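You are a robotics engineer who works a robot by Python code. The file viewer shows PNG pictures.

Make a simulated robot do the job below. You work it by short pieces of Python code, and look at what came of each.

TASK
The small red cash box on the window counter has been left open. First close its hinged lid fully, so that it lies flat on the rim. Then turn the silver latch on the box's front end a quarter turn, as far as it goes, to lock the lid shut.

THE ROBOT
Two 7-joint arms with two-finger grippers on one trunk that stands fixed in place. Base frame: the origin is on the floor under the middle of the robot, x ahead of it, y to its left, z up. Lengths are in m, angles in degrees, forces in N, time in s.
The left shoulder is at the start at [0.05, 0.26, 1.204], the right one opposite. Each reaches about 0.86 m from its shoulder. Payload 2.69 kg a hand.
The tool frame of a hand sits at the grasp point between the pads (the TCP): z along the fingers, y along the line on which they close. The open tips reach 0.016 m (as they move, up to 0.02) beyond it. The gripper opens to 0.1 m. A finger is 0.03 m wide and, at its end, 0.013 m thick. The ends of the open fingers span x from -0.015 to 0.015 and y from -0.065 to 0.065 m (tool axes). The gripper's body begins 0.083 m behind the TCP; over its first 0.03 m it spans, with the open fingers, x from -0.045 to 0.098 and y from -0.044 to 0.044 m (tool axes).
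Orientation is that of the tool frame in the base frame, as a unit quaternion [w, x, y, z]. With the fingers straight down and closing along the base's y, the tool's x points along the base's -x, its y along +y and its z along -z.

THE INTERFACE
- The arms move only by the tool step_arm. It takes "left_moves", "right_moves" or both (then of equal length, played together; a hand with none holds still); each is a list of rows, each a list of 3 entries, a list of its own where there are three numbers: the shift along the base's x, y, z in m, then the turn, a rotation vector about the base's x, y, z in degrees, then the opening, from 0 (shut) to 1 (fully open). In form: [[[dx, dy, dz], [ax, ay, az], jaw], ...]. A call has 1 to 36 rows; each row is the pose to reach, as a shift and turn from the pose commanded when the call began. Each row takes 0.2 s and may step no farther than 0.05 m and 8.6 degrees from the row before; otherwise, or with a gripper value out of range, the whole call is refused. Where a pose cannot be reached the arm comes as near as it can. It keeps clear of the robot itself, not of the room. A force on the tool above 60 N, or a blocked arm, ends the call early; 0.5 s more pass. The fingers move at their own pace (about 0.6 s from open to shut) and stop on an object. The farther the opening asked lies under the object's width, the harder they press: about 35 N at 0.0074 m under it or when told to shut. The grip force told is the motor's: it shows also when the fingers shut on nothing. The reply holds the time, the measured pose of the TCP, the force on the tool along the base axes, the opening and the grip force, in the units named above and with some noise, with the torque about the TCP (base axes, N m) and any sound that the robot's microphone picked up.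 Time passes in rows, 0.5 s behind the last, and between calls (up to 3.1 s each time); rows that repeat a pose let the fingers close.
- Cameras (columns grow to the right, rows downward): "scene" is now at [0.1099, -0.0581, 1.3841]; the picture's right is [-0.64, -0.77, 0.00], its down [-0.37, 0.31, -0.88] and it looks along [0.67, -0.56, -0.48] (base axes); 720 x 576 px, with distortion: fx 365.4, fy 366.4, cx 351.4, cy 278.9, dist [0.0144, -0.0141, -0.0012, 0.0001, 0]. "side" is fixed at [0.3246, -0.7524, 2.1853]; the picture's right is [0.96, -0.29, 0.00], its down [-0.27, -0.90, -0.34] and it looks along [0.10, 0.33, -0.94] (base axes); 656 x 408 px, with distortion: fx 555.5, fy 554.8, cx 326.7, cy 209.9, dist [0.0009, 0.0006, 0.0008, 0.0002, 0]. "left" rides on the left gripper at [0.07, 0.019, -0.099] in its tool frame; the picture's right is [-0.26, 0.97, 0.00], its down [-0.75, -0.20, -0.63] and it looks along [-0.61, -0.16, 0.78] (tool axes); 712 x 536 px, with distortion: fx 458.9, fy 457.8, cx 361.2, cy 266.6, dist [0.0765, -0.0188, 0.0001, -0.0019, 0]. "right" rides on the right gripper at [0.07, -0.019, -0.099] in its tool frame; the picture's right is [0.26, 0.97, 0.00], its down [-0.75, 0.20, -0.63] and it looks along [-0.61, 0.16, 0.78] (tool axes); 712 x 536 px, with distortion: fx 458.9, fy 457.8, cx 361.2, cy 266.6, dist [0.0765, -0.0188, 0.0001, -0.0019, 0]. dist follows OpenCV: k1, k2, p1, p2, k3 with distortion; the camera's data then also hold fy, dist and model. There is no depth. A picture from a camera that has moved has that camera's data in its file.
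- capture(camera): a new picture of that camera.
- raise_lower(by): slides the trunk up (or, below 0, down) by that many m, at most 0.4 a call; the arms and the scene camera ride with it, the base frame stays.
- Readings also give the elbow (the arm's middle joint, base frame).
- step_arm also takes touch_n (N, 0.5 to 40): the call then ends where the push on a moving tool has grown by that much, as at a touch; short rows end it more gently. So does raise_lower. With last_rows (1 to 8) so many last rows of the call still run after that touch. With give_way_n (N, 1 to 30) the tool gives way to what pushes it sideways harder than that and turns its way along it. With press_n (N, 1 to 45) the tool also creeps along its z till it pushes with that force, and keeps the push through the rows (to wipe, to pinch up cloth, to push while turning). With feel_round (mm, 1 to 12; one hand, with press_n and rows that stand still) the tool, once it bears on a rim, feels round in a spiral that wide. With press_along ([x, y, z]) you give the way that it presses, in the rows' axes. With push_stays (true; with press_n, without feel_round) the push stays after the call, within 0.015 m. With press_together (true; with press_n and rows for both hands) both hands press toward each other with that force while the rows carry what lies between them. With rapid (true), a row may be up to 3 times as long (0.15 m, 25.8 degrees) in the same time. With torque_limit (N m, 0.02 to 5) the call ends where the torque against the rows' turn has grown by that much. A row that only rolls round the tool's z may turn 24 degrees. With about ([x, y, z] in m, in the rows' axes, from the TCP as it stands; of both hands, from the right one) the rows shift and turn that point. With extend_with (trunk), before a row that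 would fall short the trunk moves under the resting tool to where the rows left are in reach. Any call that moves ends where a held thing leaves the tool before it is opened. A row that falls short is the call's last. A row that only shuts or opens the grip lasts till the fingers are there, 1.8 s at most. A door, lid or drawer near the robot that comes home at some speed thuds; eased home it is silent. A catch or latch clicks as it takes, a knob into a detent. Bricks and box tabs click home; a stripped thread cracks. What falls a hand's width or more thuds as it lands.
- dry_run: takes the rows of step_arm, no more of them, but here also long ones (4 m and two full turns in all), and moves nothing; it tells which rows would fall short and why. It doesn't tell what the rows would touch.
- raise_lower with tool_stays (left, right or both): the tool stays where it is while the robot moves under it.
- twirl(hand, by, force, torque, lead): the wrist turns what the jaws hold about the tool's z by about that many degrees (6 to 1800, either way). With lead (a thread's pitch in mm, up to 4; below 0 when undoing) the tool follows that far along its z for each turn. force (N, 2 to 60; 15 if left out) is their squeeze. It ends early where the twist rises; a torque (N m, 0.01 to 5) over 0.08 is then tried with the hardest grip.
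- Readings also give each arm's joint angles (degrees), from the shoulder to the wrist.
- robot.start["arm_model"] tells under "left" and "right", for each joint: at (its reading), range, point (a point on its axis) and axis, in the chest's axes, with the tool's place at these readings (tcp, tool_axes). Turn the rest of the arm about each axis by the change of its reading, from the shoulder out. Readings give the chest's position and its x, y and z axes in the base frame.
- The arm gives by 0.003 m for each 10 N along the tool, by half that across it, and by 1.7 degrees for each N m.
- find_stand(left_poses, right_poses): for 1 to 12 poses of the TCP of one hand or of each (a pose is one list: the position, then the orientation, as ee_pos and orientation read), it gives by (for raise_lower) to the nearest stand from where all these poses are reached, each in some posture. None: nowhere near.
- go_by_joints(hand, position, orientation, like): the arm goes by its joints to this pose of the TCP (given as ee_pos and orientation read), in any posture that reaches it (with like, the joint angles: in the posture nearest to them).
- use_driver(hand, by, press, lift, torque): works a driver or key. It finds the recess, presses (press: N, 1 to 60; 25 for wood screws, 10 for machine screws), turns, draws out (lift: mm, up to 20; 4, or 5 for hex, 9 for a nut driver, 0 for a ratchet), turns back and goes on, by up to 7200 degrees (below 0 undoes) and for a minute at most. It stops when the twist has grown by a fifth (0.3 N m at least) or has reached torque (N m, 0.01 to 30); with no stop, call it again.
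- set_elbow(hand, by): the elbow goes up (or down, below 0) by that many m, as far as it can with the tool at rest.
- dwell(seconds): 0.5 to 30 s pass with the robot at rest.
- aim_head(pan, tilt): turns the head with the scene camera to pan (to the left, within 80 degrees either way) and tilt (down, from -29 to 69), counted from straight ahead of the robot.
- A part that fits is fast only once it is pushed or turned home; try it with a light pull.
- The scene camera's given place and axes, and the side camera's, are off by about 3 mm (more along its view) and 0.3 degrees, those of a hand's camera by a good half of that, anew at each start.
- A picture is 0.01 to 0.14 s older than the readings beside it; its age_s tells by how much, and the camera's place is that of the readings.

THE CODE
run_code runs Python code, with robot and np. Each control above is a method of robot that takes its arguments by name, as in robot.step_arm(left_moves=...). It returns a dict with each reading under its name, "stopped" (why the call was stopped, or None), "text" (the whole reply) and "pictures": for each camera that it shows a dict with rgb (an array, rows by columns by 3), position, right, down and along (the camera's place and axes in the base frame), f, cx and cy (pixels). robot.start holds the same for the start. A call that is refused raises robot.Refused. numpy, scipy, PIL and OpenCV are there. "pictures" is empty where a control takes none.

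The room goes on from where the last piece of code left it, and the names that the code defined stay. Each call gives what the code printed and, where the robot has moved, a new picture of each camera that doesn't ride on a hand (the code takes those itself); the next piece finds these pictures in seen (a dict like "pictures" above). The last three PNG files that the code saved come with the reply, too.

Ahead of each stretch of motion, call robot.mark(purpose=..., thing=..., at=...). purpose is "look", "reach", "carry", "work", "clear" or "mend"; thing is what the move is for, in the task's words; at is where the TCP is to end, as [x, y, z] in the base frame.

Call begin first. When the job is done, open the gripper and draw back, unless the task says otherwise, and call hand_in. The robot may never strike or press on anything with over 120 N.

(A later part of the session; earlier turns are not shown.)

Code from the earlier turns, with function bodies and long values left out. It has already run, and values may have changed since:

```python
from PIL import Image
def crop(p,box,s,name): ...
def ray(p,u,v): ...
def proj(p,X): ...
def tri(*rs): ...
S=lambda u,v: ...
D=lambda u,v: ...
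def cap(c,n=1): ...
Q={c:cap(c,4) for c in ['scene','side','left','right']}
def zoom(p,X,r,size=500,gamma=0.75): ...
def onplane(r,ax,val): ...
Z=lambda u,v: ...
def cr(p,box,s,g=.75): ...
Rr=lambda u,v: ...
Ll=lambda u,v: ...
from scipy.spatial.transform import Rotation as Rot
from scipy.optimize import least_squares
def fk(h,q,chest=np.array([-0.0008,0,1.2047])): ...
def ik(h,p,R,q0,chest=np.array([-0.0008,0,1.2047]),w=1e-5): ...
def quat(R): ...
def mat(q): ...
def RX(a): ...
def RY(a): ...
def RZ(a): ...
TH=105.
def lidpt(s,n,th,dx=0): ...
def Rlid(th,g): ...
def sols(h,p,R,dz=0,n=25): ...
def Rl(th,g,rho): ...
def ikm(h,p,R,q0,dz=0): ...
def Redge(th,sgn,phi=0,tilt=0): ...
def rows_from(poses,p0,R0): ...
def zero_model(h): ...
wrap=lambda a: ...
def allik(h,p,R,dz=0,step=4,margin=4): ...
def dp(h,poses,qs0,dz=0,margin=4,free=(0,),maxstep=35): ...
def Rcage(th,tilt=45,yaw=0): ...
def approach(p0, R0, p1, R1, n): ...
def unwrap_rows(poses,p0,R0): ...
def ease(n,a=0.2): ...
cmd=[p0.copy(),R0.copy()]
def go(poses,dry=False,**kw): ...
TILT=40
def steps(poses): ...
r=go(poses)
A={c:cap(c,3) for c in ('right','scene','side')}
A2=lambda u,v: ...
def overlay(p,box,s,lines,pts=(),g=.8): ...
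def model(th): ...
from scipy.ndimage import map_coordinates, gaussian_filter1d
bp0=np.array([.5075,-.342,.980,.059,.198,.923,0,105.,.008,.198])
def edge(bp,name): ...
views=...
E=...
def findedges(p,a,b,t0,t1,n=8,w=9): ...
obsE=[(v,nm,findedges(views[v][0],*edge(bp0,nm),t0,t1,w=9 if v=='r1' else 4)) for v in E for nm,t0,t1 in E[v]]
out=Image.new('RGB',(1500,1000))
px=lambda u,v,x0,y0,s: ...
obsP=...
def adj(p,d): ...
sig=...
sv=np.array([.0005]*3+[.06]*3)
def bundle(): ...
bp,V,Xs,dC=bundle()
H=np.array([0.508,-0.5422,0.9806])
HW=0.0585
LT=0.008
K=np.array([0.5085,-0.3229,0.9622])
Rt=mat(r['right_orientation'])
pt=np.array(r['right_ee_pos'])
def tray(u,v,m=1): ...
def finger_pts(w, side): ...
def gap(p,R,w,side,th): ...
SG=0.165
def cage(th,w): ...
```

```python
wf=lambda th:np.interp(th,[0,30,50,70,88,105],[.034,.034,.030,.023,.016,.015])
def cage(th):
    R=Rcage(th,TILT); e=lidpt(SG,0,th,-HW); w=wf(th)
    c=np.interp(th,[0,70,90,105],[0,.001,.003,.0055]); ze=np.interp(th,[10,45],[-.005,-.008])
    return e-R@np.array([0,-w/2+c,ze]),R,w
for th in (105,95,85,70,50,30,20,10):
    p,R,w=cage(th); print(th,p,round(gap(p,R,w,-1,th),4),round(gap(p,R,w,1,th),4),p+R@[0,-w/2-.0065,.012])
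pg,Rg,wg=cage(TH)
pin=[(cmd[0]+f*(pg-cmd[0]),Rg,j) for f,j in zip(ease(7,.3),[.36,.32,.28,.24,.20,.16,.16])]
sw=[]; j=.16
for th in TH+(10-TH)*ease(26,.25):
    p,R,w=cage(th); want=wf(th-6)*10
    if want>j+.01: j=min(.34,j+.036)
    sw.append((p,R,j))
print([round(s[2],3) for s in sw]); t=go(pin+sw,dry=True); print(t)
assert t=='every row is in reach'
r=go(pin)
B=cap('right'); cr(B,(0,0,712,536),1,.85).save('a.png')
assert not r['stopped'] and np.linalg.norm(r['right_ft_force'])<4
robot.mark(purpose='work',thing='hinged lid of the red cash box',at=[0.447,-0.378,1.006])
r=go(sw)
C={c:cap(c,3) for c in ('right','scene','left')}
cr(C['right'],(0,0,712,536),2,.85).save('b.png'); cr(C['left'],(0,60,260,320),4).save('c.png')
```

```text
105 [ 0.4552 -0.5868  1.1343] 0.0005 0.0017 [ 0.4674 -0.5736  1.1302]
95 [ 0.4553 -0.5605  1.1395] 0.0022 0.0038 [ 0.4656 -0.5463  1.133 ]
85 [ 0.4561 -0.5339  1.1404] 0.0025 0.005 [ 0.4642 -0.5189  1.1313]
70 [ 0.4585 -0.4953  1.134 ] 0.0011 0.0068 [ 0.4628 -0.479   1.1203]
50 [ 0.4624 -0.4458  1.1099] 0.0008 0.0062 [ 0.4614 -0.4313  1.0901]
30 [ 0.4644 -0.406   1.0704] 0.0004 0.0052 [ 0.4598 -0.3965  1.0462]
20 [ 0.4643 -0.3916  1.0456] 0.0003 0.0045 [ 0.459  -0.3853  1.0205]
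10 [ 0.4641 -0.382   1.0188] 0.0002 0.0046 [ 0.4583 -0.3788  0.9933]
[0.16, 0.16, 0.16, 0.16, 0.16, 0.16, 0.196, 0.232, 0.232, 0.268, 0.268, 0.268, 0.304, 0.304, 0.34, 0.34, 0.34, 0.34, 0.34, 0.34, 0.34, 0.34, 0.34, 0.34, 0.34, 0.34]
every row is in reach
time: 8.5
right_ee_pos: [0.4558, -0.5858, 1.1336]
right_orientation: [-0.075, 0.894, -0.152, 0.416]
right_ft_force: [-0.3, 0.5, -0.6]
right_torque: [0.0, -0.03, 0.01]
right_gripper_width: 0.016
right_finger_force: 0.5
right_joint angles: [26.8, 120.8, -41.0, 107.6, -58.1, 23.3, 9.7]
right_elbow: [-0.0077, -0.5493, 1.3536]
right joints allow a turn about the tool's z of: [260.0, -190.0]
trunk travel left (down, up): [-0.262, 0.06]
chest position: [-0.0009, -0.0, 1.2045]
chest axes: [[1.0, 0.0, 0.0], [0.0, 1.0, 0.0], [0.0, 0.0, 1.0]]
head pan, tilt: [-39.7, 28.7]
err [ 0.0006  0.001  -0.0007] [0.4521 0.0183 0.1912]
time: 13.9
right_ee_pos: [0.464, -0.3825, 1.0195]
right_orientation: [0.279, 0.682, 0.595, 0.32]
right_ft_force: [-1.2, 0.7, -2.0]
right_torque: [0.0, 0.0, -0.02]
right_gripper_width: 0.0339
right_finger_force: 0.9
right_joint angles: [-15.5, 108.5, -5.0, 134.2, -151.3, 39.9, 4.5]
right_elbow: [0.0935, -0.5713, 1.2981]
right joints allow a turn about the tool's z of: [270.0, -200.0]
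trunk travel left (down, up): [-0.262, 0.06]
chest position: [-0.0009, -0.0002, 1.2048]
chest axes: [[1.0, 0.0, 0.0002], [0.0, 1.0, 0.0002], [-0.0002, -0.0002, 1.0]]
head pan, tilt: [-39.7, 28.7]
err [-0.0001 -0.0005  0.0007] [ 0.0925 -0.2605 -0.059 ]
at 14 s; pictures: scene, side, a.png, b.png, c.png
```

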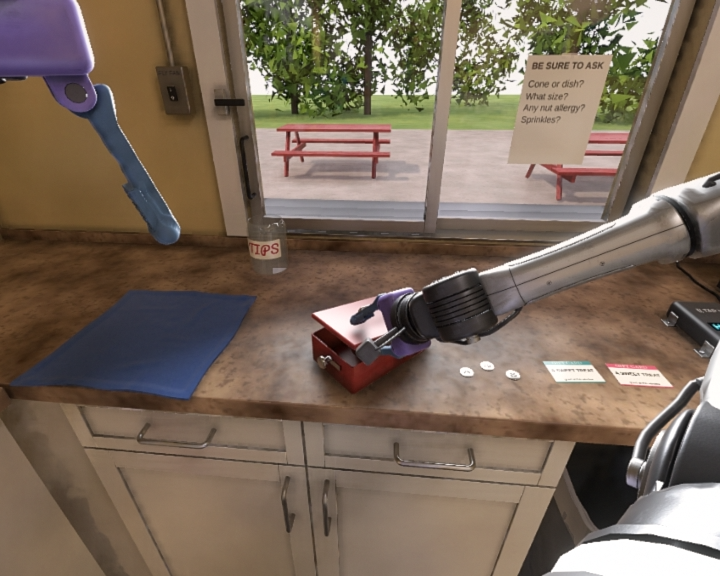

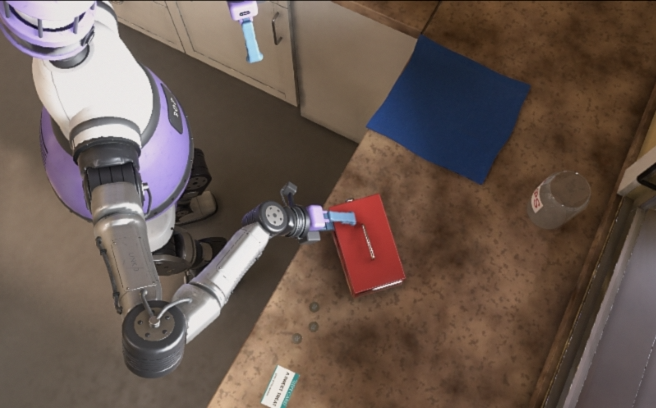

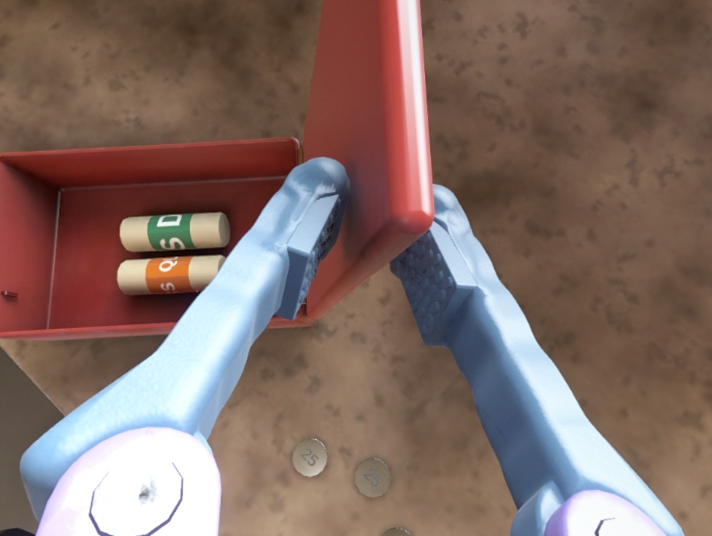

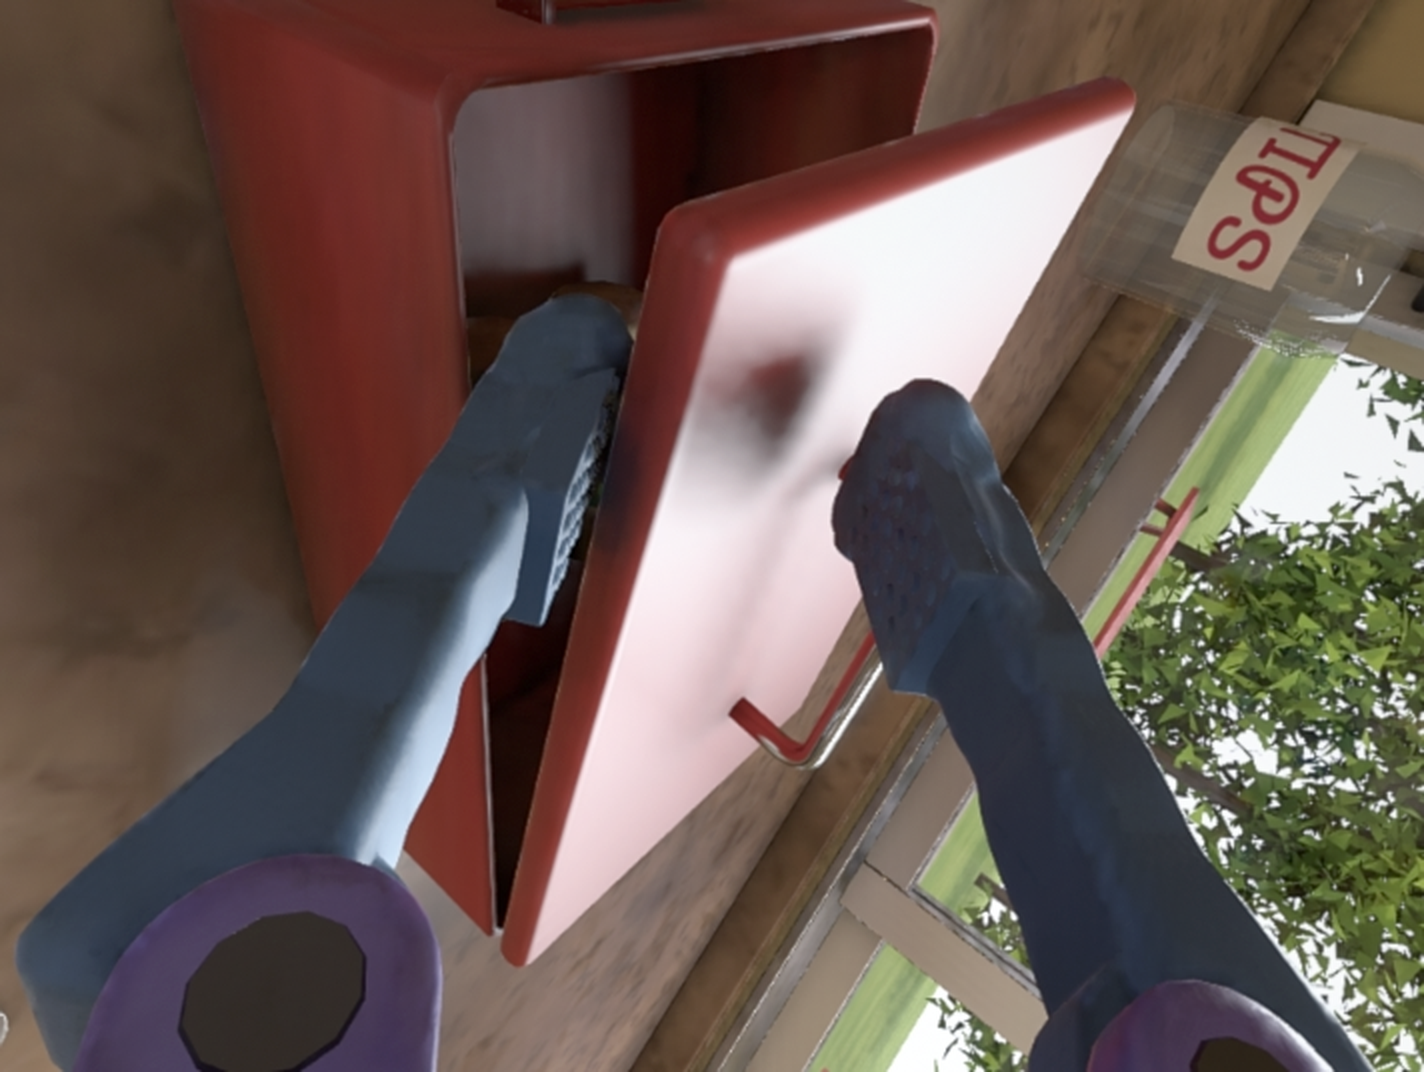

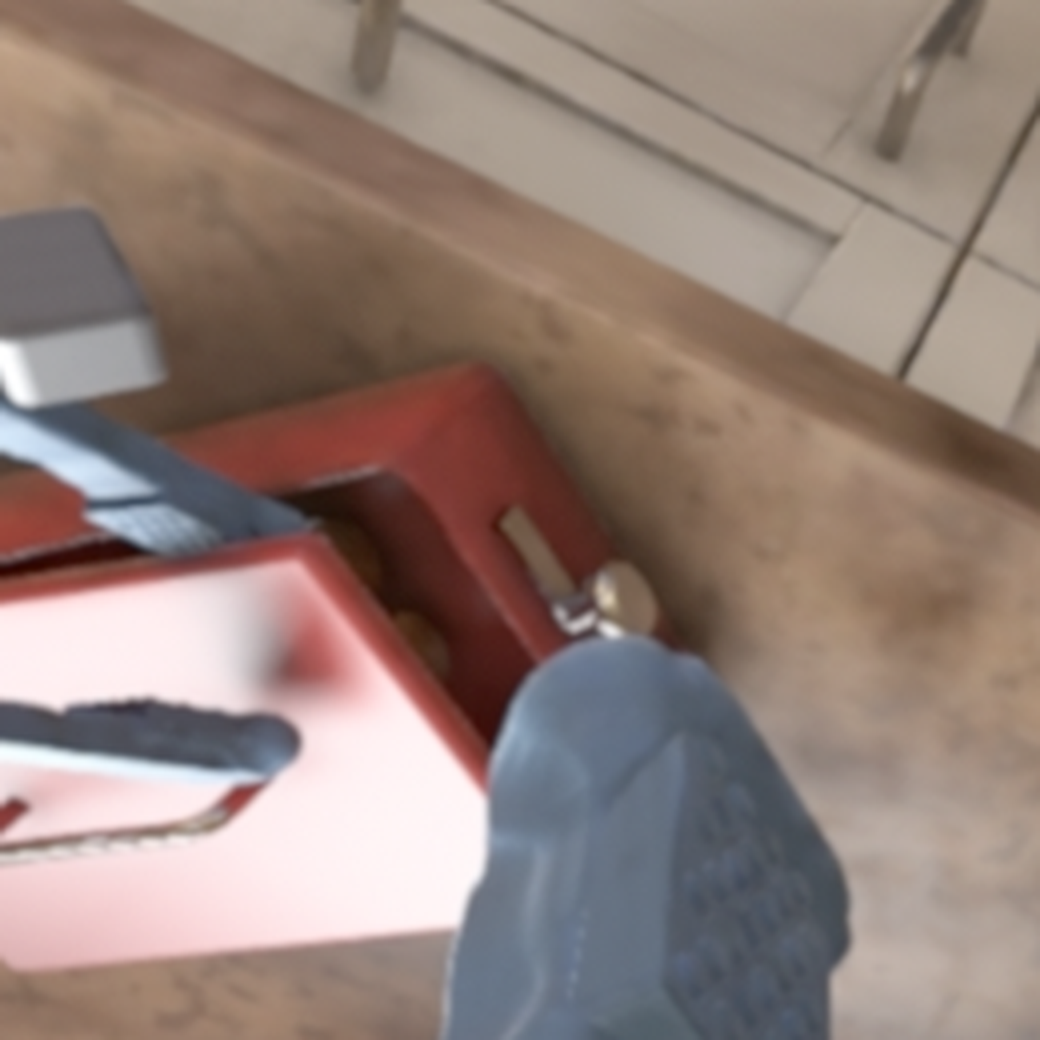

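```python
views['r2']=(C['right'],'right')
pc=adj(C['right'],dC['right'])
for nm,t0,t1 in [('B-00-10',.05,.4)]:
    obsE.append(('r2',nm,findedges(pc,*edge(bp,nm),t0,t1,w=10)))
c2=lambda u,v:ray(pc,*px(u,v,0,0,2))
print('rim inner edge',[onplane(c2(*uv),0,.4525) for uv in [(455,160),(465,310),(487,700),(497,920)]])
print('FF',onplane(c2(938,8),1,-.3428),'lid front corner',onplane(c2(662,210),0,.45))
lines=[np.array(edge(bp,n)) for n in ['B-01-11','B-01+01','B+01+11','B-00-10','B-00-01','B-10-11']]
Rt=mat(r['right_orientation']); pt=np.array(r['right_ee_pos'])
for side in (-1,1):
    for x in (-.009,.009):
        c=pt+Rt@[x,side*(.017+.0065),.012]; d=c-pc['position']; d/=np.linalg.norm(d); a=np.cross(d,[0,0,1]); a/=np.linalg.norm(a); b=np.cross(d,a)
        lines.append([c+.0065*(a*np.cos(t)+b*np.sin(t)) for t in np.linspace(0,6.29,30)])
overlay(pc,(0,0,600,500),2,lines,g=.6).save('a.png')
```

```text
rim inner edge [array([ 0.4525, -0.3504,  0.9797]), array([ 0.4525, -0.3698,  0.9797]), array([ 0.4525, -0.4495,  0.9798]), array([ 0.4525, -0.5288,  0.9801])]
FF [ 0.5825 -0.3428  0.9715] lid front corner [ 0.45   -0.3441  1.0151]
at 14 s; pictures: a.png
```

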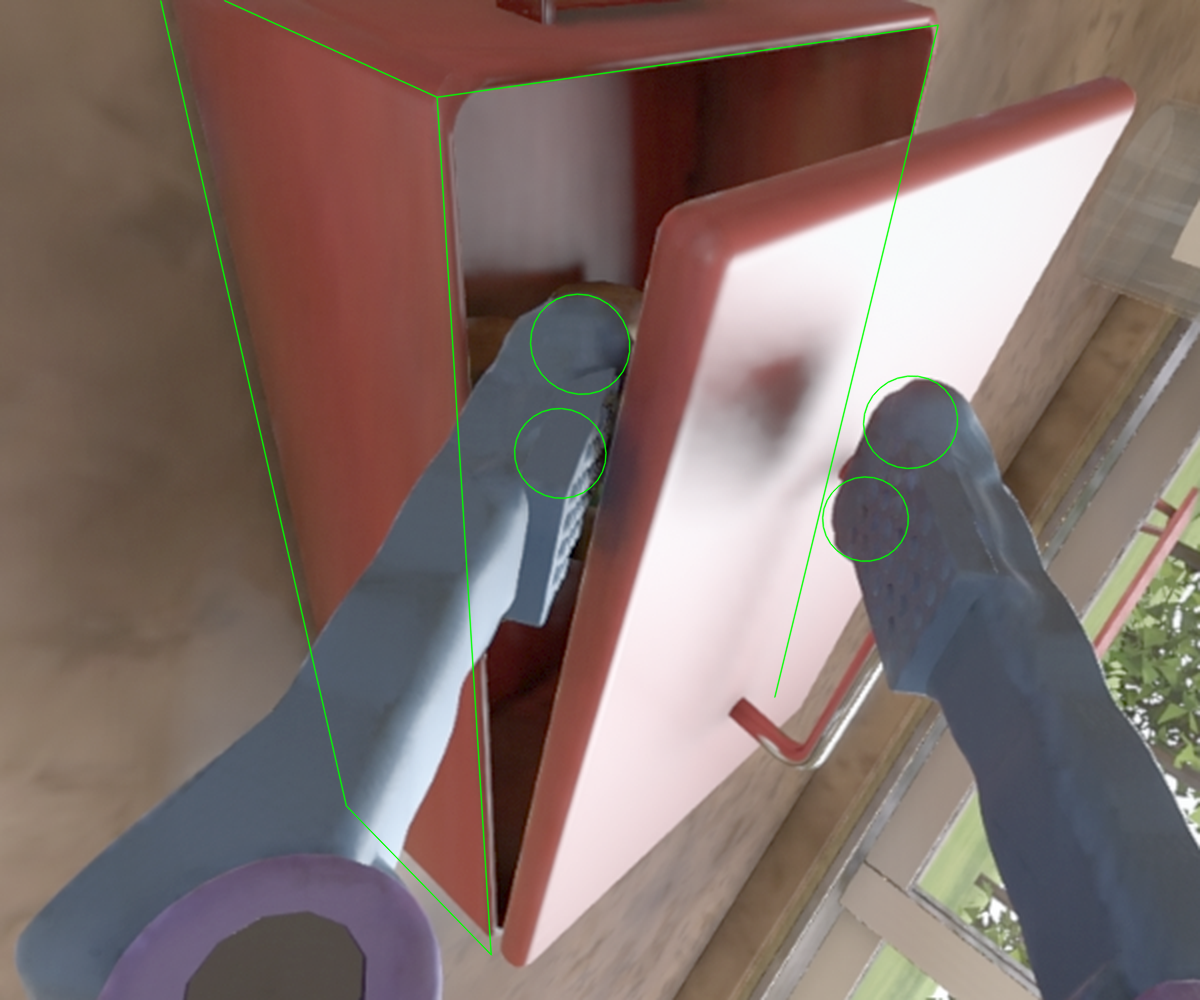

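```python
tipoff=np.array([0,-.0235,.012])
tip0=cmd[0]+cmd[1]@tipoff
tp=[(0.4565,0.9922),(0.4535,0.9906),(0.4505,0.9895)]+[(0.4493+.0088*np.cos(np.radians(a)),0.9803+.0088*np.sin(np.radians(a))) for a in (98,112,124,135,146,157,168)]+[(0.4390,0.9812),(0.4370,0.9812)]
rel=[]
for i,(x,z) in enumerate(tp):
    R=Rcage(np.interp(i,[-1,3,7],[10,2,0]),TILT); rel.append((np.array([x,tip0[1],z])-R@tipoff,R,.34))
Rk=Rcage(0,TILT); pa=rel[-1][0]; pb=np.array([K[0],-0.314,K[2]])-0.062*Rk[:,2]; pm=np.array([pa[0]-.003,-0.312,pa[2]])
tok=[((1-f)**2*pa+2*f*(1-f)*pm+f*f*pb,Rk,.34) for f in ease(8,.3)]
for p,R,j in tok: print(p+R@tipoff)
G=np.array([K[0],-0.316,K[2]])
t=go(rel+tok+[(G,Rcage(0,a),.3) for a in np.linspace(TILT,TILT+98,14)],dry=True); print(t)
r=go(rel)
assert not r['stopped']
cr(cap('right'),(0,0,712,536),1,.7).save('a.png')
if t=='every row is in reach':
    robot.mark(purpose='reach',thing='silver latch',at=[float(v) for v in G])
    r=go(tok)
F={c:cap(c,3) for c in ('right','scene','left')}
cr(F['right'],(0,0,712,536),2,.7).save('b.png')
```

```text
[ 0.4368 -0.3739  0.9812]
[ 0.4366 -0.3605  0.9811]
[ 0.4376 -0.343   0.9807]
[ 0.44   -0.3292  0.98  ]
[ 0.444  -0.3198  0.979 ]
[ 0.4493 -0.3149  0.9777]
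[ 0.4536 -0.3139  0.9767]
[ 0.4551 -0.314   0.9763]
right hand would fall short: row 31, 32, 33, 34 (row 31: joint 1, 2 at its end (1 is at the shoulder); short by 0.002 m and 6.0 degrees; another posture of the arm reaches the last pose; with extend_with the robot looks for a place from which the rows are in reach)
time: 16.5
right_ee_pos: [0.4446, -0.378, 1.008]
right_orientation: [0.298, 0.641, 0.642, 0.297]
right_ft_force: [-0.4, 0.4, 0.2]
right_torque: [0.0, -0.01, 0.01]
right_gripper_width: 0.0339
right_finger_force: 0.1
right_joint angles: [-8.5, 104.6, -13.4, 137.4, -153.9, 42.6, -5.0]
right_elbow: [0.0802, -0.5817, 1.2786]
right joints allow a turn about the tool's z of: [190.0, -180.0]
trunk travel left (down, up): [-0.262, 0.06]
chest position: [-0.0008, -0.0, 1.2045]
chest axes: [[1.0, 0.0, 0.0], [0.0, 1.0, 0.0], [0.0, 0.0, 1.0]]
head pan, tilt: [-39.7, 28.7]
heard: thud
err [0.0017 0.0008 0.0011] [-0.1077  0.2403  0.0392]
at 17 s; pictures: scene, side, a.png, b.png
```

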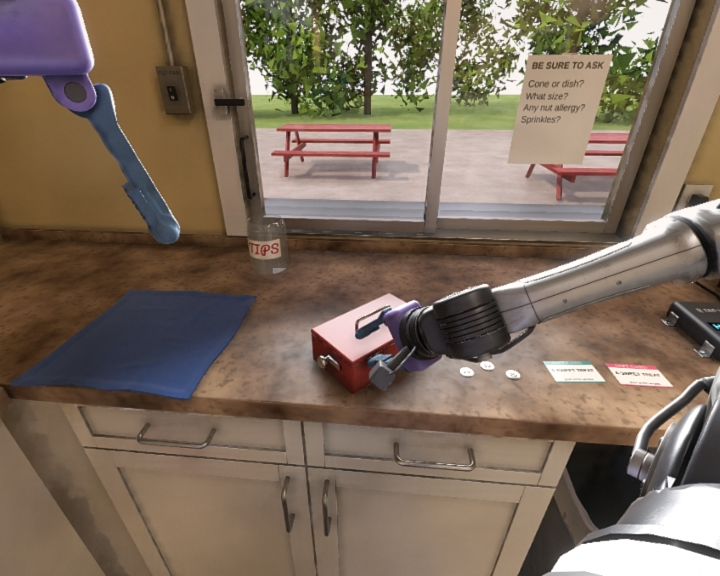

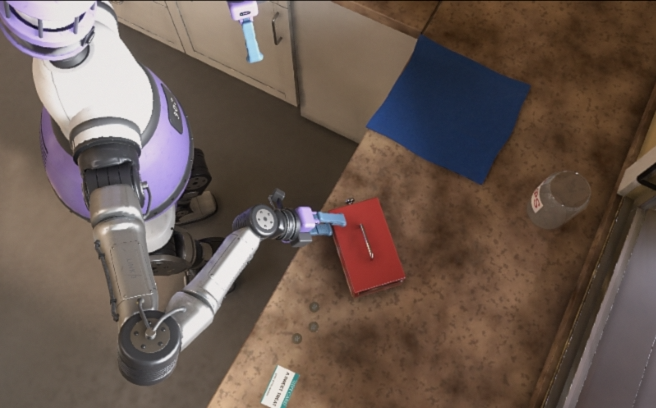

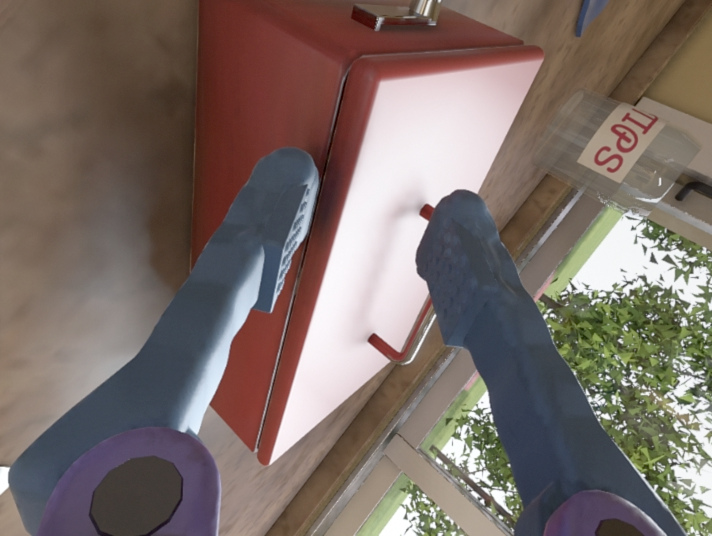

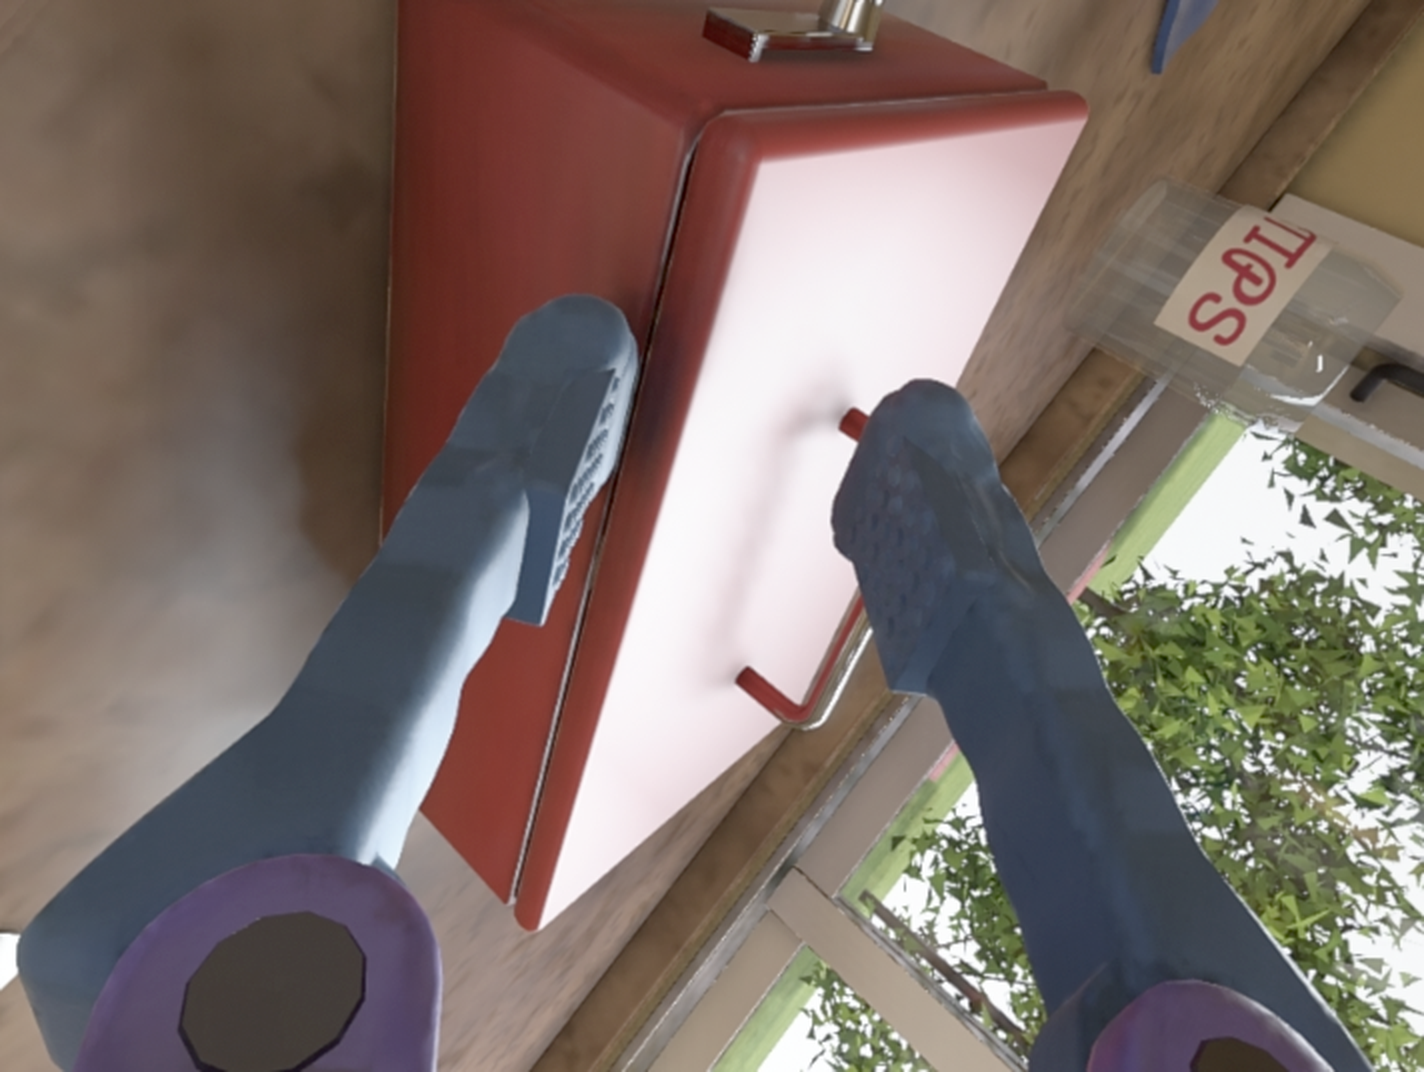

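```python
def Rknob(a,psi=0): return RY(a)@RZ(-psi)@Rcage(0,0)
def toknob(a0,psi=0,n=8):
    Rk=Rknob(a0,psi); pb=np.array([K[0],-0.314,K[2]])-0.062*Rk[:,2]; pm=np.array([pa[0]-.003,-0.312,pa[2]])
    return [((1-f)**2*pa+2*f*(1-f)*pm+f*f*pb,Rknob(TILT+f*(a0-TILT),psi*f),.34) for f in ease(n,.3)]
for a0 in (25,30,33,36,40,45):
    for psi in (0,8):
        print(a0,psi,go(toknob(a0,psi)+[(G-0.03*Rknob(a0,psi)[:,2],Rknob(a0,psi),.3)]+[(G,Rknob(a,psi),.3) for a in np.linspace(a0,a0+100,21)],dry=True)[:170])
qn=np.array(r['right_joint angles'])
for a0 in (35,38,40):
    o,c=dp('right',[(p,R) for p,R,j in toknob(a0)]+[(G,Rknob(a)) for a in np.linspace(a0,a0+95,20)],qn,margin=1); print(a0,c)
    if o:
        for i in (0,7,8,12,16,20,24,27): print('    ',i,o[i][0].round(),o[i][1])
```

```text
25 0 right hand would fall short: row 5, 6, 7, 8, 9, 10, 11, 12 (row 5: joint 4, 5 at its end (1 is at the shoulder); short by 0.006 m and 2.0 degrees; another posture of the 
25 8 right hand would fall short: row 4, 5, 6, 7, 8, 9, 10, 11, 12, 27, 28, 29, 30 (row 4: joint 1, 4, 5 at its end (1 is at the shoulder); short by 0.012 m and 3.0 degrees; a
30 0 right hand would fall short: row 5, 6, 7, 8, 9, 10, 11, 27, 28, 29, 30 (row 5: joint 1, 4, 5 at its end (1 is at the shoulder); short by 0.009 m and 2.0 degrees; another 
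30 8 right hand would fall short: row 5, 6, 7, 8, 9, 10, 11, 26, 27, 28, 29, 30 (row 5: joint 1, 4, 5 at its end (1 is at the shoulder); short by 0.012 m and 3.0 degrees; anot
33 0 right hand would fall short: row 10 (row 10: joint 5 at its end (1 is at the shoulder); short by 0.03 m and 0.0 degrees; another posture of the arm reaches the last pose;
33 8 right hand would fall short: row 6, 7, 8, 9, 10, 26, 27, 28, 29, 30 (row 6: joint 1, 4, 5 at its end (1 is at the shoulder); short by 0.009 m and 2.0 degrees; another pos
36 0 right hand would fall short: row 10, 26, 27, 28, 29, 30 (row 10: joint 1, 5 at its end (1 is at the shoulder); short by 0.031 m and 1.0 degrees; another posture of the ar
36 8 right hand would fall short: row 25, 26, 27, 28, 29, 30 (row 25: joint 1, 2 at its end (1 is at the shoulder); short by 0.002 m and 5.0 degrees; another posture of the ar
40 0 right hand would fall short: row 25, 26, 27, 28, 29, 30 (row 25: joint 1, 2 at its end (1 is at the shoulder); short by 0.002 m and 5.0 degrees; another posture of the ar
40 8 right hand would fall short: row 24, 25, 26, 27, 28, 29, 30 (row 24: joint 1, 2 at its end (1 is at the shoulder); short by 0.001 m and 4.0 degrees; another posture of th
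45 0 right hand would fall short: row 24, 25, 26, 27, 28, 29, 30 (row 24: joint 1, 2 at its end (1 is at the shoulder); short by 0.002 m and 5.0 degrees; no clear posture reac
45 8 right hand would fall short: row 23, 24, 25, 26, 27, 28, 29, 30 (row 23: joint 1, 2 at its end (1 is at the shoulder); short by 0.001 m and 4.0 degrees; no clear posture 
35 526.8815012433716
     0 [-14.  64.  10. 138.  36. -66. 132.] [ 0.0339 -0.5582  1.0627]
     7 [  4.  60. -15. 140.  20. -70. 142.] [ 0.0794 -0.5424  1.0356]
     8 [ 13.  57. -27. 128.  17. -64. 142.] [ 0.1096 -0.532   1.0267]
     12 [ 31.  56. -33. 121.  41. -82. 134.] [ 0.164  -0.5264  1.0462]
     16 [ 47.  51. -42. 108.  59. -97. 130.] [ 0.2172 -0.5097  1.0679]
     20 [  61.   47.  -55.   92.   74. -107.  128.] [ 0.2642 -0.4881  1.0997]
     24 [  79.   40.  -80.   71.   94. -111.  122.] [ 0.3084 -0.4593  1.1556]
     27 [  88.   31. -105.   53.  113. -114.  113.] [ 0.3427 -0.4116  1.1907]
38 388.52712841492297
     0 [  -2.   97.  -17.  138. -151.   47.  -13.] [ 0.0695 -0.5881  1.2398]
     7 [  18.   70.  -30.  139. -155.   69.  -28.] [ 0.1036 -0.5668  1.0942]
     8 [  23.   63.  -38.  127. -159.   64.  -32.] [ 0.1276 -0.5485  1.0634]
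     12 [  42.   60.  -46.  120. -133.   79.  -41.] [ 0.1766 -0.5401  1.0837]
     16 [  57.   55.  -54.  106. -114.   93.  -47.] [ 0.226  -0.52    1.1026]
     20 [ 69.  48. -67.  89. -99. 104. -52.] [ 0.2718 -0.4926  1.1296]
     24 [ 84.  39. -91.  68. -79. 109. -60.] [ 0.3166 -0.4525  1.1771]
     27 [  91.   27. -114.   49.  -60.  114.  -70.] [ 0.3505 -0.396   1.1998]
40 408.86954777591023
     0 [  -2.   97.  -17.  138. -151.   47.  -13.] [ 0.0696 -0.5881  1.2398]
     7 [  21.   70.  -32.  138. -151.   70.  -29.] [ 0.1099 -0.5665  1.0966]
     8 [  25.   63.  -38.  127. -156.   65.  -33.] [ 0.1321 -0.5481  1.0654]
     12 [  44.   60.  -47.  118. -131.   81.  -42.] [ 0.1816 -0.5386  1.0857]
     16 [  58.   54.  -55.  105. -113.   94.  -48.] [ 0.2307 -0.5174  1.1042]
     20 [ 74.  48. -73.  87. -95. 102. -52.] [ 0.2768 -0.492   1.1443]
     24 [ 87.  38. -96.  66. -75. 108. -61.] [ 0.3217 -0.4462  1.1863]
     27 [  93.   25. -122.   46.  -53.  114.  -74.] [ 0.3563 -0.3823  1.2078]
at 17 s; pictures: scene, side
```

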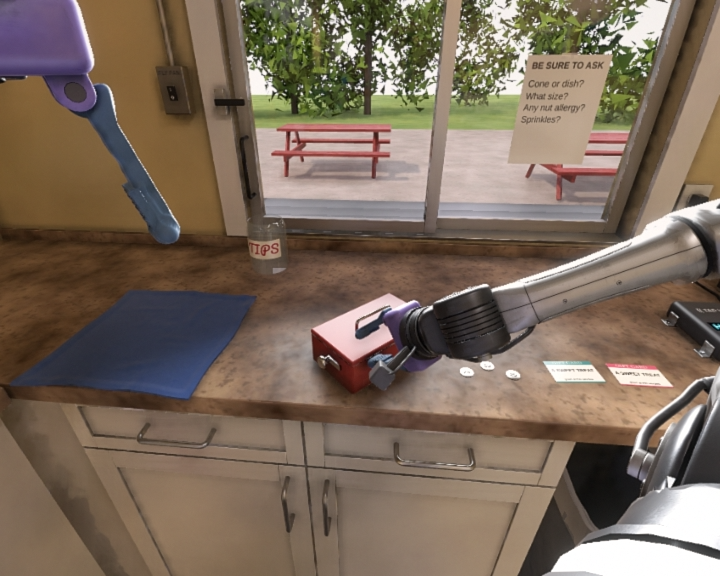

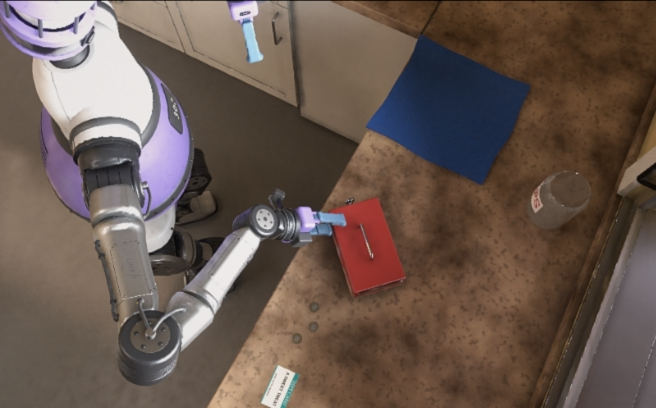

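```python
robot.mark(purpose='reach',thing='silver latch',at=[float(v) for v in G])
r=robot.set_elbow(hand='right',by=-0.2); print('\n'.join(l for l in r['text'].split('\n') if not l.startswith('left')))
print(cmd[0])
for a0 in (33,36,38,40):
    print(a0,go(toknob(a0)+[(G-0.03*Rknob(a0)[:,2],Rknob(a0),.3)]+[(G,Rknob(a),.3) for a in np.linspace(a0,a0+100,21)],dry=True)[:170])
```

```text
time: 20.4
right_ee_pos: [0.4447, -0.3784, 1.0083]
right_orientation: [0.298, 0.641, 0.642, 0.297]
right_ft_force: [-0.1, 0.1, -0.6]
right_torque: [-0.01, 0.01, -0.01]
right_gripper_width: 0.0339
right_finger_force: 0.0
right_joint angles: [84.8, 92.8, -99.3, 137.5, -145.8, 50.4, -23.9]
right_elbow: [0.0538, -0.59, 1.2004]
right hand out of reach, approached as far as the arm can: row 1
trunk travel left (down, up): [-0.26, 0.063]
chest position: [-0.0004, -0.0007, 1.2015]
chest axes: [[1.0, 0.0, 0.0], [0.0, 1.0, 0.0], [0.0, 0.0, 1.0]]
head pan, tilt: [-39.7, 28.7]
[ 0.4429 -0.3788  1.0069]
33 right hand would fall short: row 10 (row 10: joint 5 at its end (1 is at the shoulder); short by 0.02 m and 0.0 degrees; another posture of the arm reaches the last pose;
36 every row is in reach
38 every row is in reach
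40 every row is in reach
at 20 s; pictures: scene, side
```

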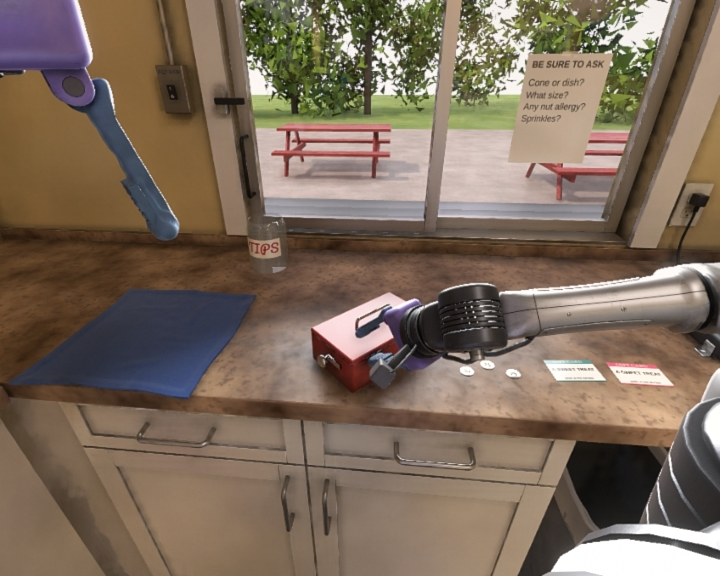

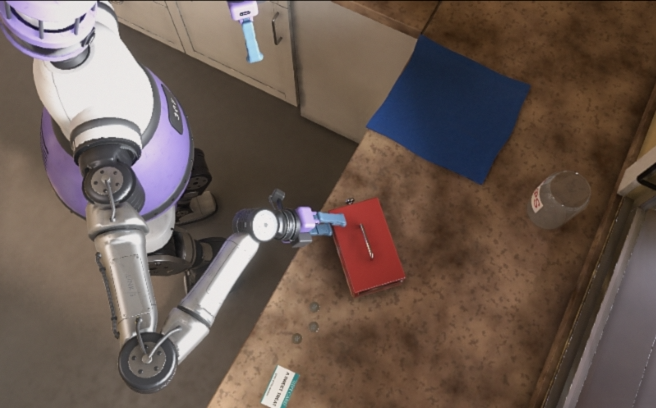

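```python
A0=38
r=go(toknob(A0))
F={c:cap(c,3) for c in ('right','scene','left')}
pf=adj(F['right'],dC['right'])
lines=[np.array(edge(bp,n)) for n in ['B-01-11','B-01+01','B-00-10','B-00-01','B-00+00','B+00+01']]+[[K+.011*np.array([np.cos(t),0,np.sin(t)]) for t in np.linspace(0,6.29,30)]]
overlay(pf,(0,0,712,536),2,lines,[K],g=.65).save('a.png')
im,b=zoom(pf,K,60,960,.65); im.save('b.png'); print(b,proj(pf,K))
```

```text
time: 22.2
right_ee_pos: [0.4608, -0.3144, 1.0]
right_orientation: [0.309, 0.637, 0.634, 0.312]
right_ft_force: [-0.1, -0.3, -0.3]
right_torque: [0.05, 0.02, 0.01]
right_gripper_width: 0.0339
right_finger_force: 0.2
right_joint angles: [81.6, 79.1, -98.9, 138.8, -155.9, 61.1, -10.2]
right_elbow: [0.128, -0.5837, 1.1853]
right joints allow a turn about the tool's z of: [190.0, -170.0]
trunk travel left (down, up): [-0.26, 0.063]
chest position: [-0.0004, -0.0007, 1.2015]
chest axes: [[1.0, 0.0, 0.0], [0.0, 1.0, 0.0], [0.0, 0.0, 1.0]]
head pan, tilt: [-39.7, 28.7]
err [ 0.0012 -0.0004 -0.0004] [ 0.325  -0.0795 -0.1119]
(299, 105, 419, 225) [[359.4883 165.4968]]
at 22 s; pictures: scene, side, a.png, b.png
```

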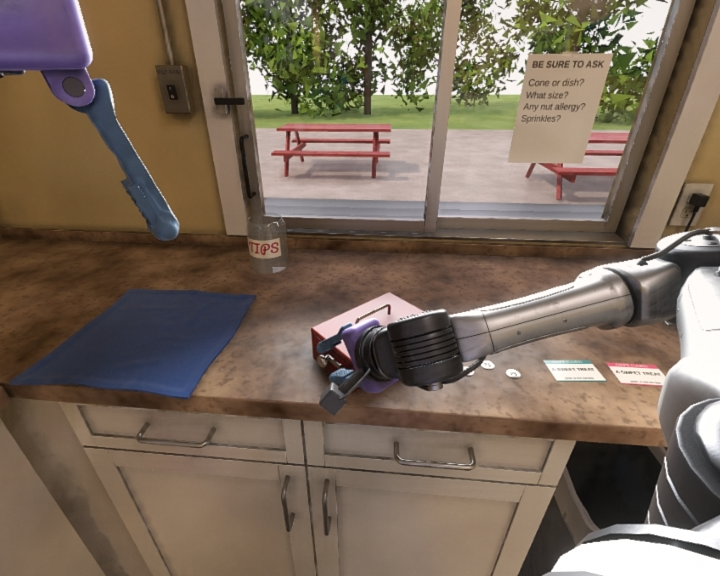

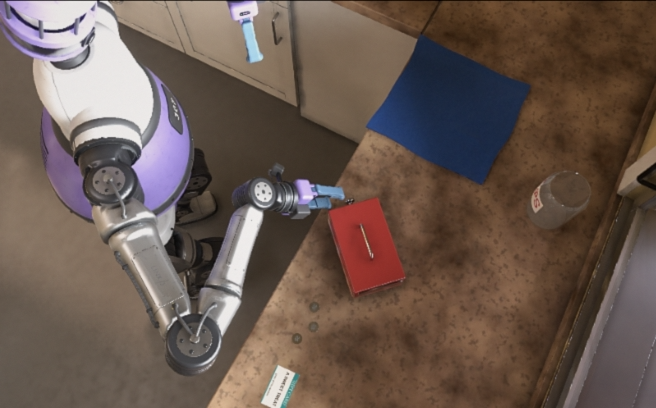

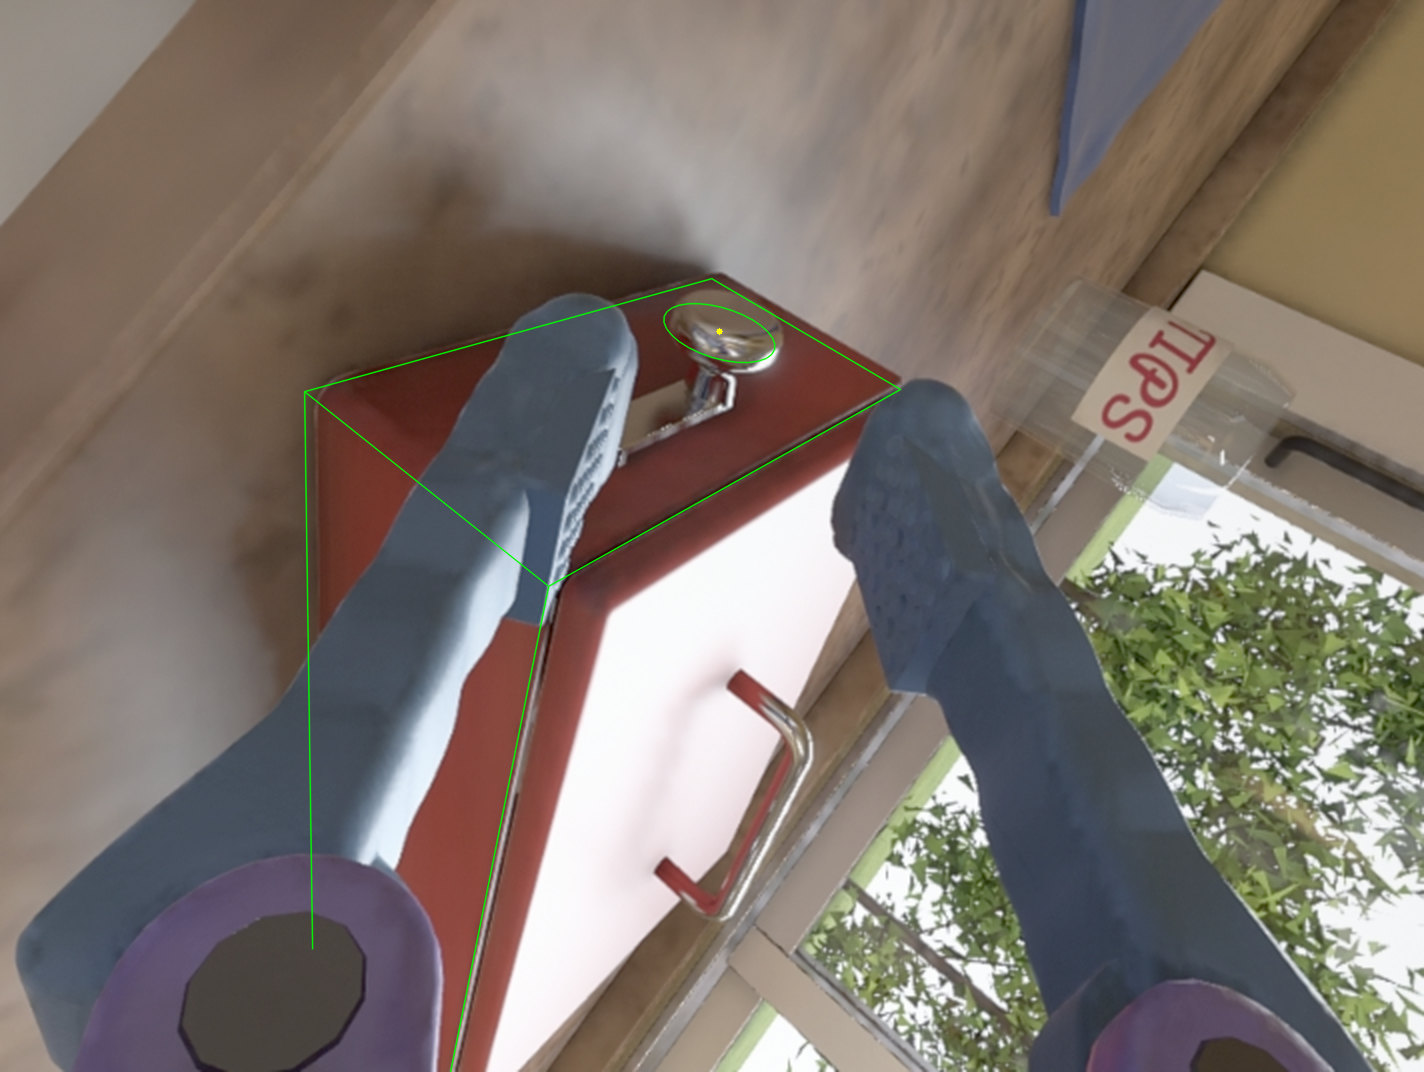

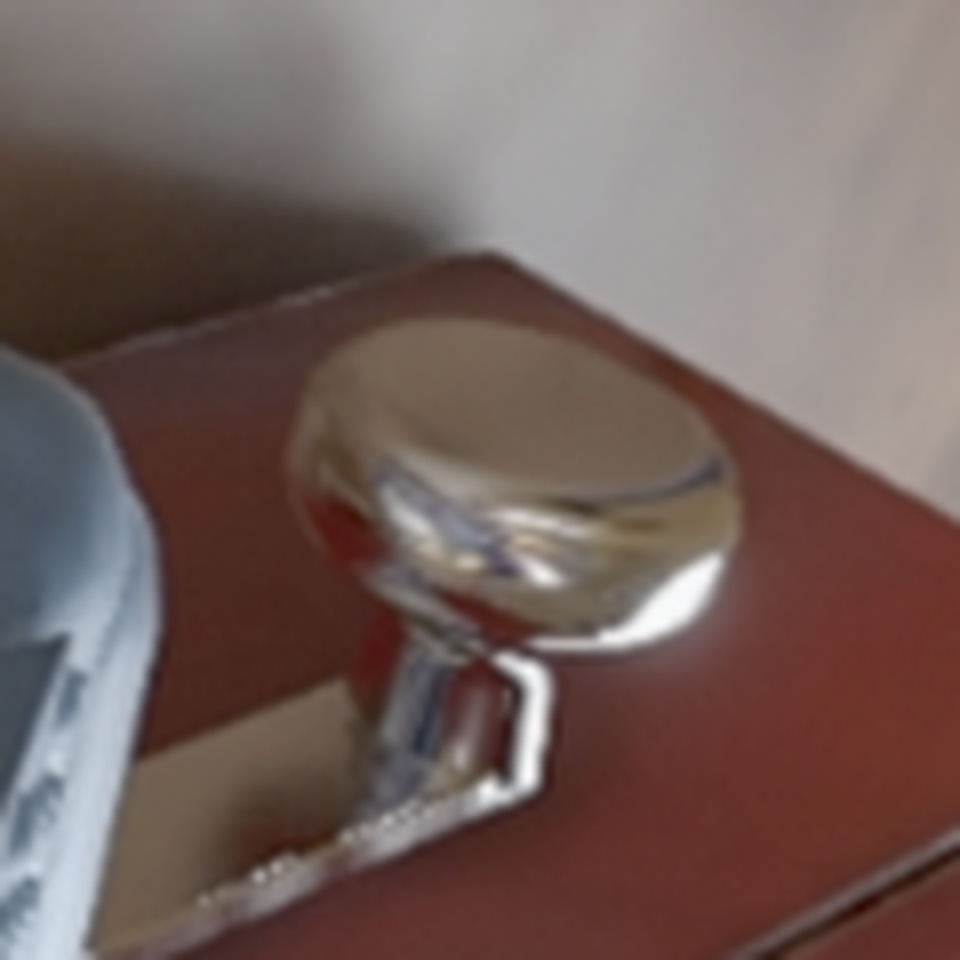

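```python
views['r3']=(F['right'],'right'); obsP['knob'].append(('r3',px(513,485,299,105,8)))
for nm,t0,t1 in [('B-00+00',.1,.3),('B+00+01',.2,.8),('B-00-10',.08,.25)]:
    obsE.append(('r3',nm,findedges(pf,*edge(bp,nm),t0,t1,w=9)))
import io,contextlib
with contextlib.redirect_stdout(io.StringIO()) as s: bp,V,Xs,dC=bundle()
print([l for l in s.getvalue().split('\n') if 'knob' in l or 'r3' in l]); print(bp,Xs['knob'],dC['right'])
Kn=Xs['knob'].copy(); assert np.linalg.norm(Kn-K)<.004
Kn[0]=(Kn[0]+bp[0])/2
Gc=np.array([Kn[0],Kn[1]+.0052,Kn[2]])
kp=lambda a:(Gc+0.002*Rknob(a)[:,2],Rknob(a))
pg,Rg=kp(A0); pg=pg-[.0005,0,0]
pin=[(cmd[0]+f*(pg-cmd[0]),Rg,.34) for f in ease(8,.35)]
t=go(pin+[(*kp(a),.1) for a in np.linspace(A0,A0+98,21)],dry=True); print(pg,t); assert t=='every row is in reach'
r=go(pin)
cr(cap('right'),(0,0,712,536),2,.65).save('a.png')
if not r['stopped'] and np.linalg.norm(r['right_ft_force'])<3 and np.linalg.norm(np.array(r['right_ee_pos'])-pg)<.002:
    r=go([(pg,Rg,.13)])
    cr(cap('right'),(0,0,712,536),2,.65).save('b.png')
```

```text
['r3 B-00+00 [-0.2 -0.4 -0.2 -0.   0.  -0.3 -0.2 -0.1]', 'r3 B+00+01 [-0.2 -0.2 -0.2 -0.1 -0.1 -0.3 -0.2 -0.2]', 'r3 B-00-10 [-0.2 -0.2  0.  -0.2 -0.3 -0.2 -0.2 -0.3]', 'knob scene [ 0.8 -0.2]', 'knob side [-0.2  0.1]', 'knob left [-0.3 -0.2]', 'knob r0 [-0.1 -0. ]', 'knob r1 [ 0.1 -0.1]', 'knob r3 [ 0.2 -0.3]']
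[  0.509   -0.3415   0.9798   0.0586   0.1981   0.9214  -0.2139 105.0885
   0.0074   0.196 ] [ 0.509  -0.323   0.9628] [-0.002   0.0001 -0.0017 -0.0011 -0.0531  0.013 ]
[ 0.51   -0.3178  0.9615] every row is in reach
time: 24.1
right_ee_pos: [0.5108, -0.3169, 0.962]
right_orientation: [0.309, 0.636, 0.635, 0.312]
right_ft_force: [0.0, 1.0, -0.3]
right_torque: [0.0, 0.0, -0.02]
right_gripper_width: 0.0339
right_finger_force: 0.0
right_joint angles: [79.5, 71.9, -101.4, 127.1, -159.5, 55.4, -8.1]
right_elbow: [0.1693, -0.5684, 1.1762]
right joints allow a turn about the tool's z of: [190.0, -180.0]
trunk travel left (down, up): [-0.26, 0.063]
chest position: [-0.0004, -0.0007, 1.2016]
chest axes: [[1.0, 0.0, 0.0], [0.0, 1.0, 0.0], [0.0, 0.0, 1.0]]
head pan, tilt: [-39.7, 28.7]
err [0.0008 0.0009 0.0005] [ 0.2539 -0.0795  0.0337]
time: 25.3
right_ee_pos: [0.5124, -0.3177, 0.962]
right_orientation: [0.31, 0.636, 0.635, 0.31]
right_ft_force: [-0.2, 0.0, 0.1]
right_mean force: [-0.08, -0.04, -0.18]
right_torque: [0.04, -0.05, 0.02]
right_gripper_width: 0.0144
right_finger_force: 3.8
right_joint angles: [79.3, 71.8, -101.4, 127.1, -160.0, 55.6, -8.0]
right_elbow: [0.1686, -0.566, 1.1738]
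right joints allow a turn about the tool's z of: [190.0, -180.0]
trunk travel left (down, up): [-0.26, 0.063]
chest position: [-0.0001, -0.0009, 1.2016]
chest axes: [[1.0, 0.0, -0.0003], [0.0, 1.0, 0.0002], [0.0003, -0.0002, 1.0]]
head pan, tilt: [-39.7, 28.7]
err [0.0024 0.0001 0.0005] [ 0.0355 -0.0067 -0.0728]
at 25 s; pictures: scene, side, a.png, b.png
```

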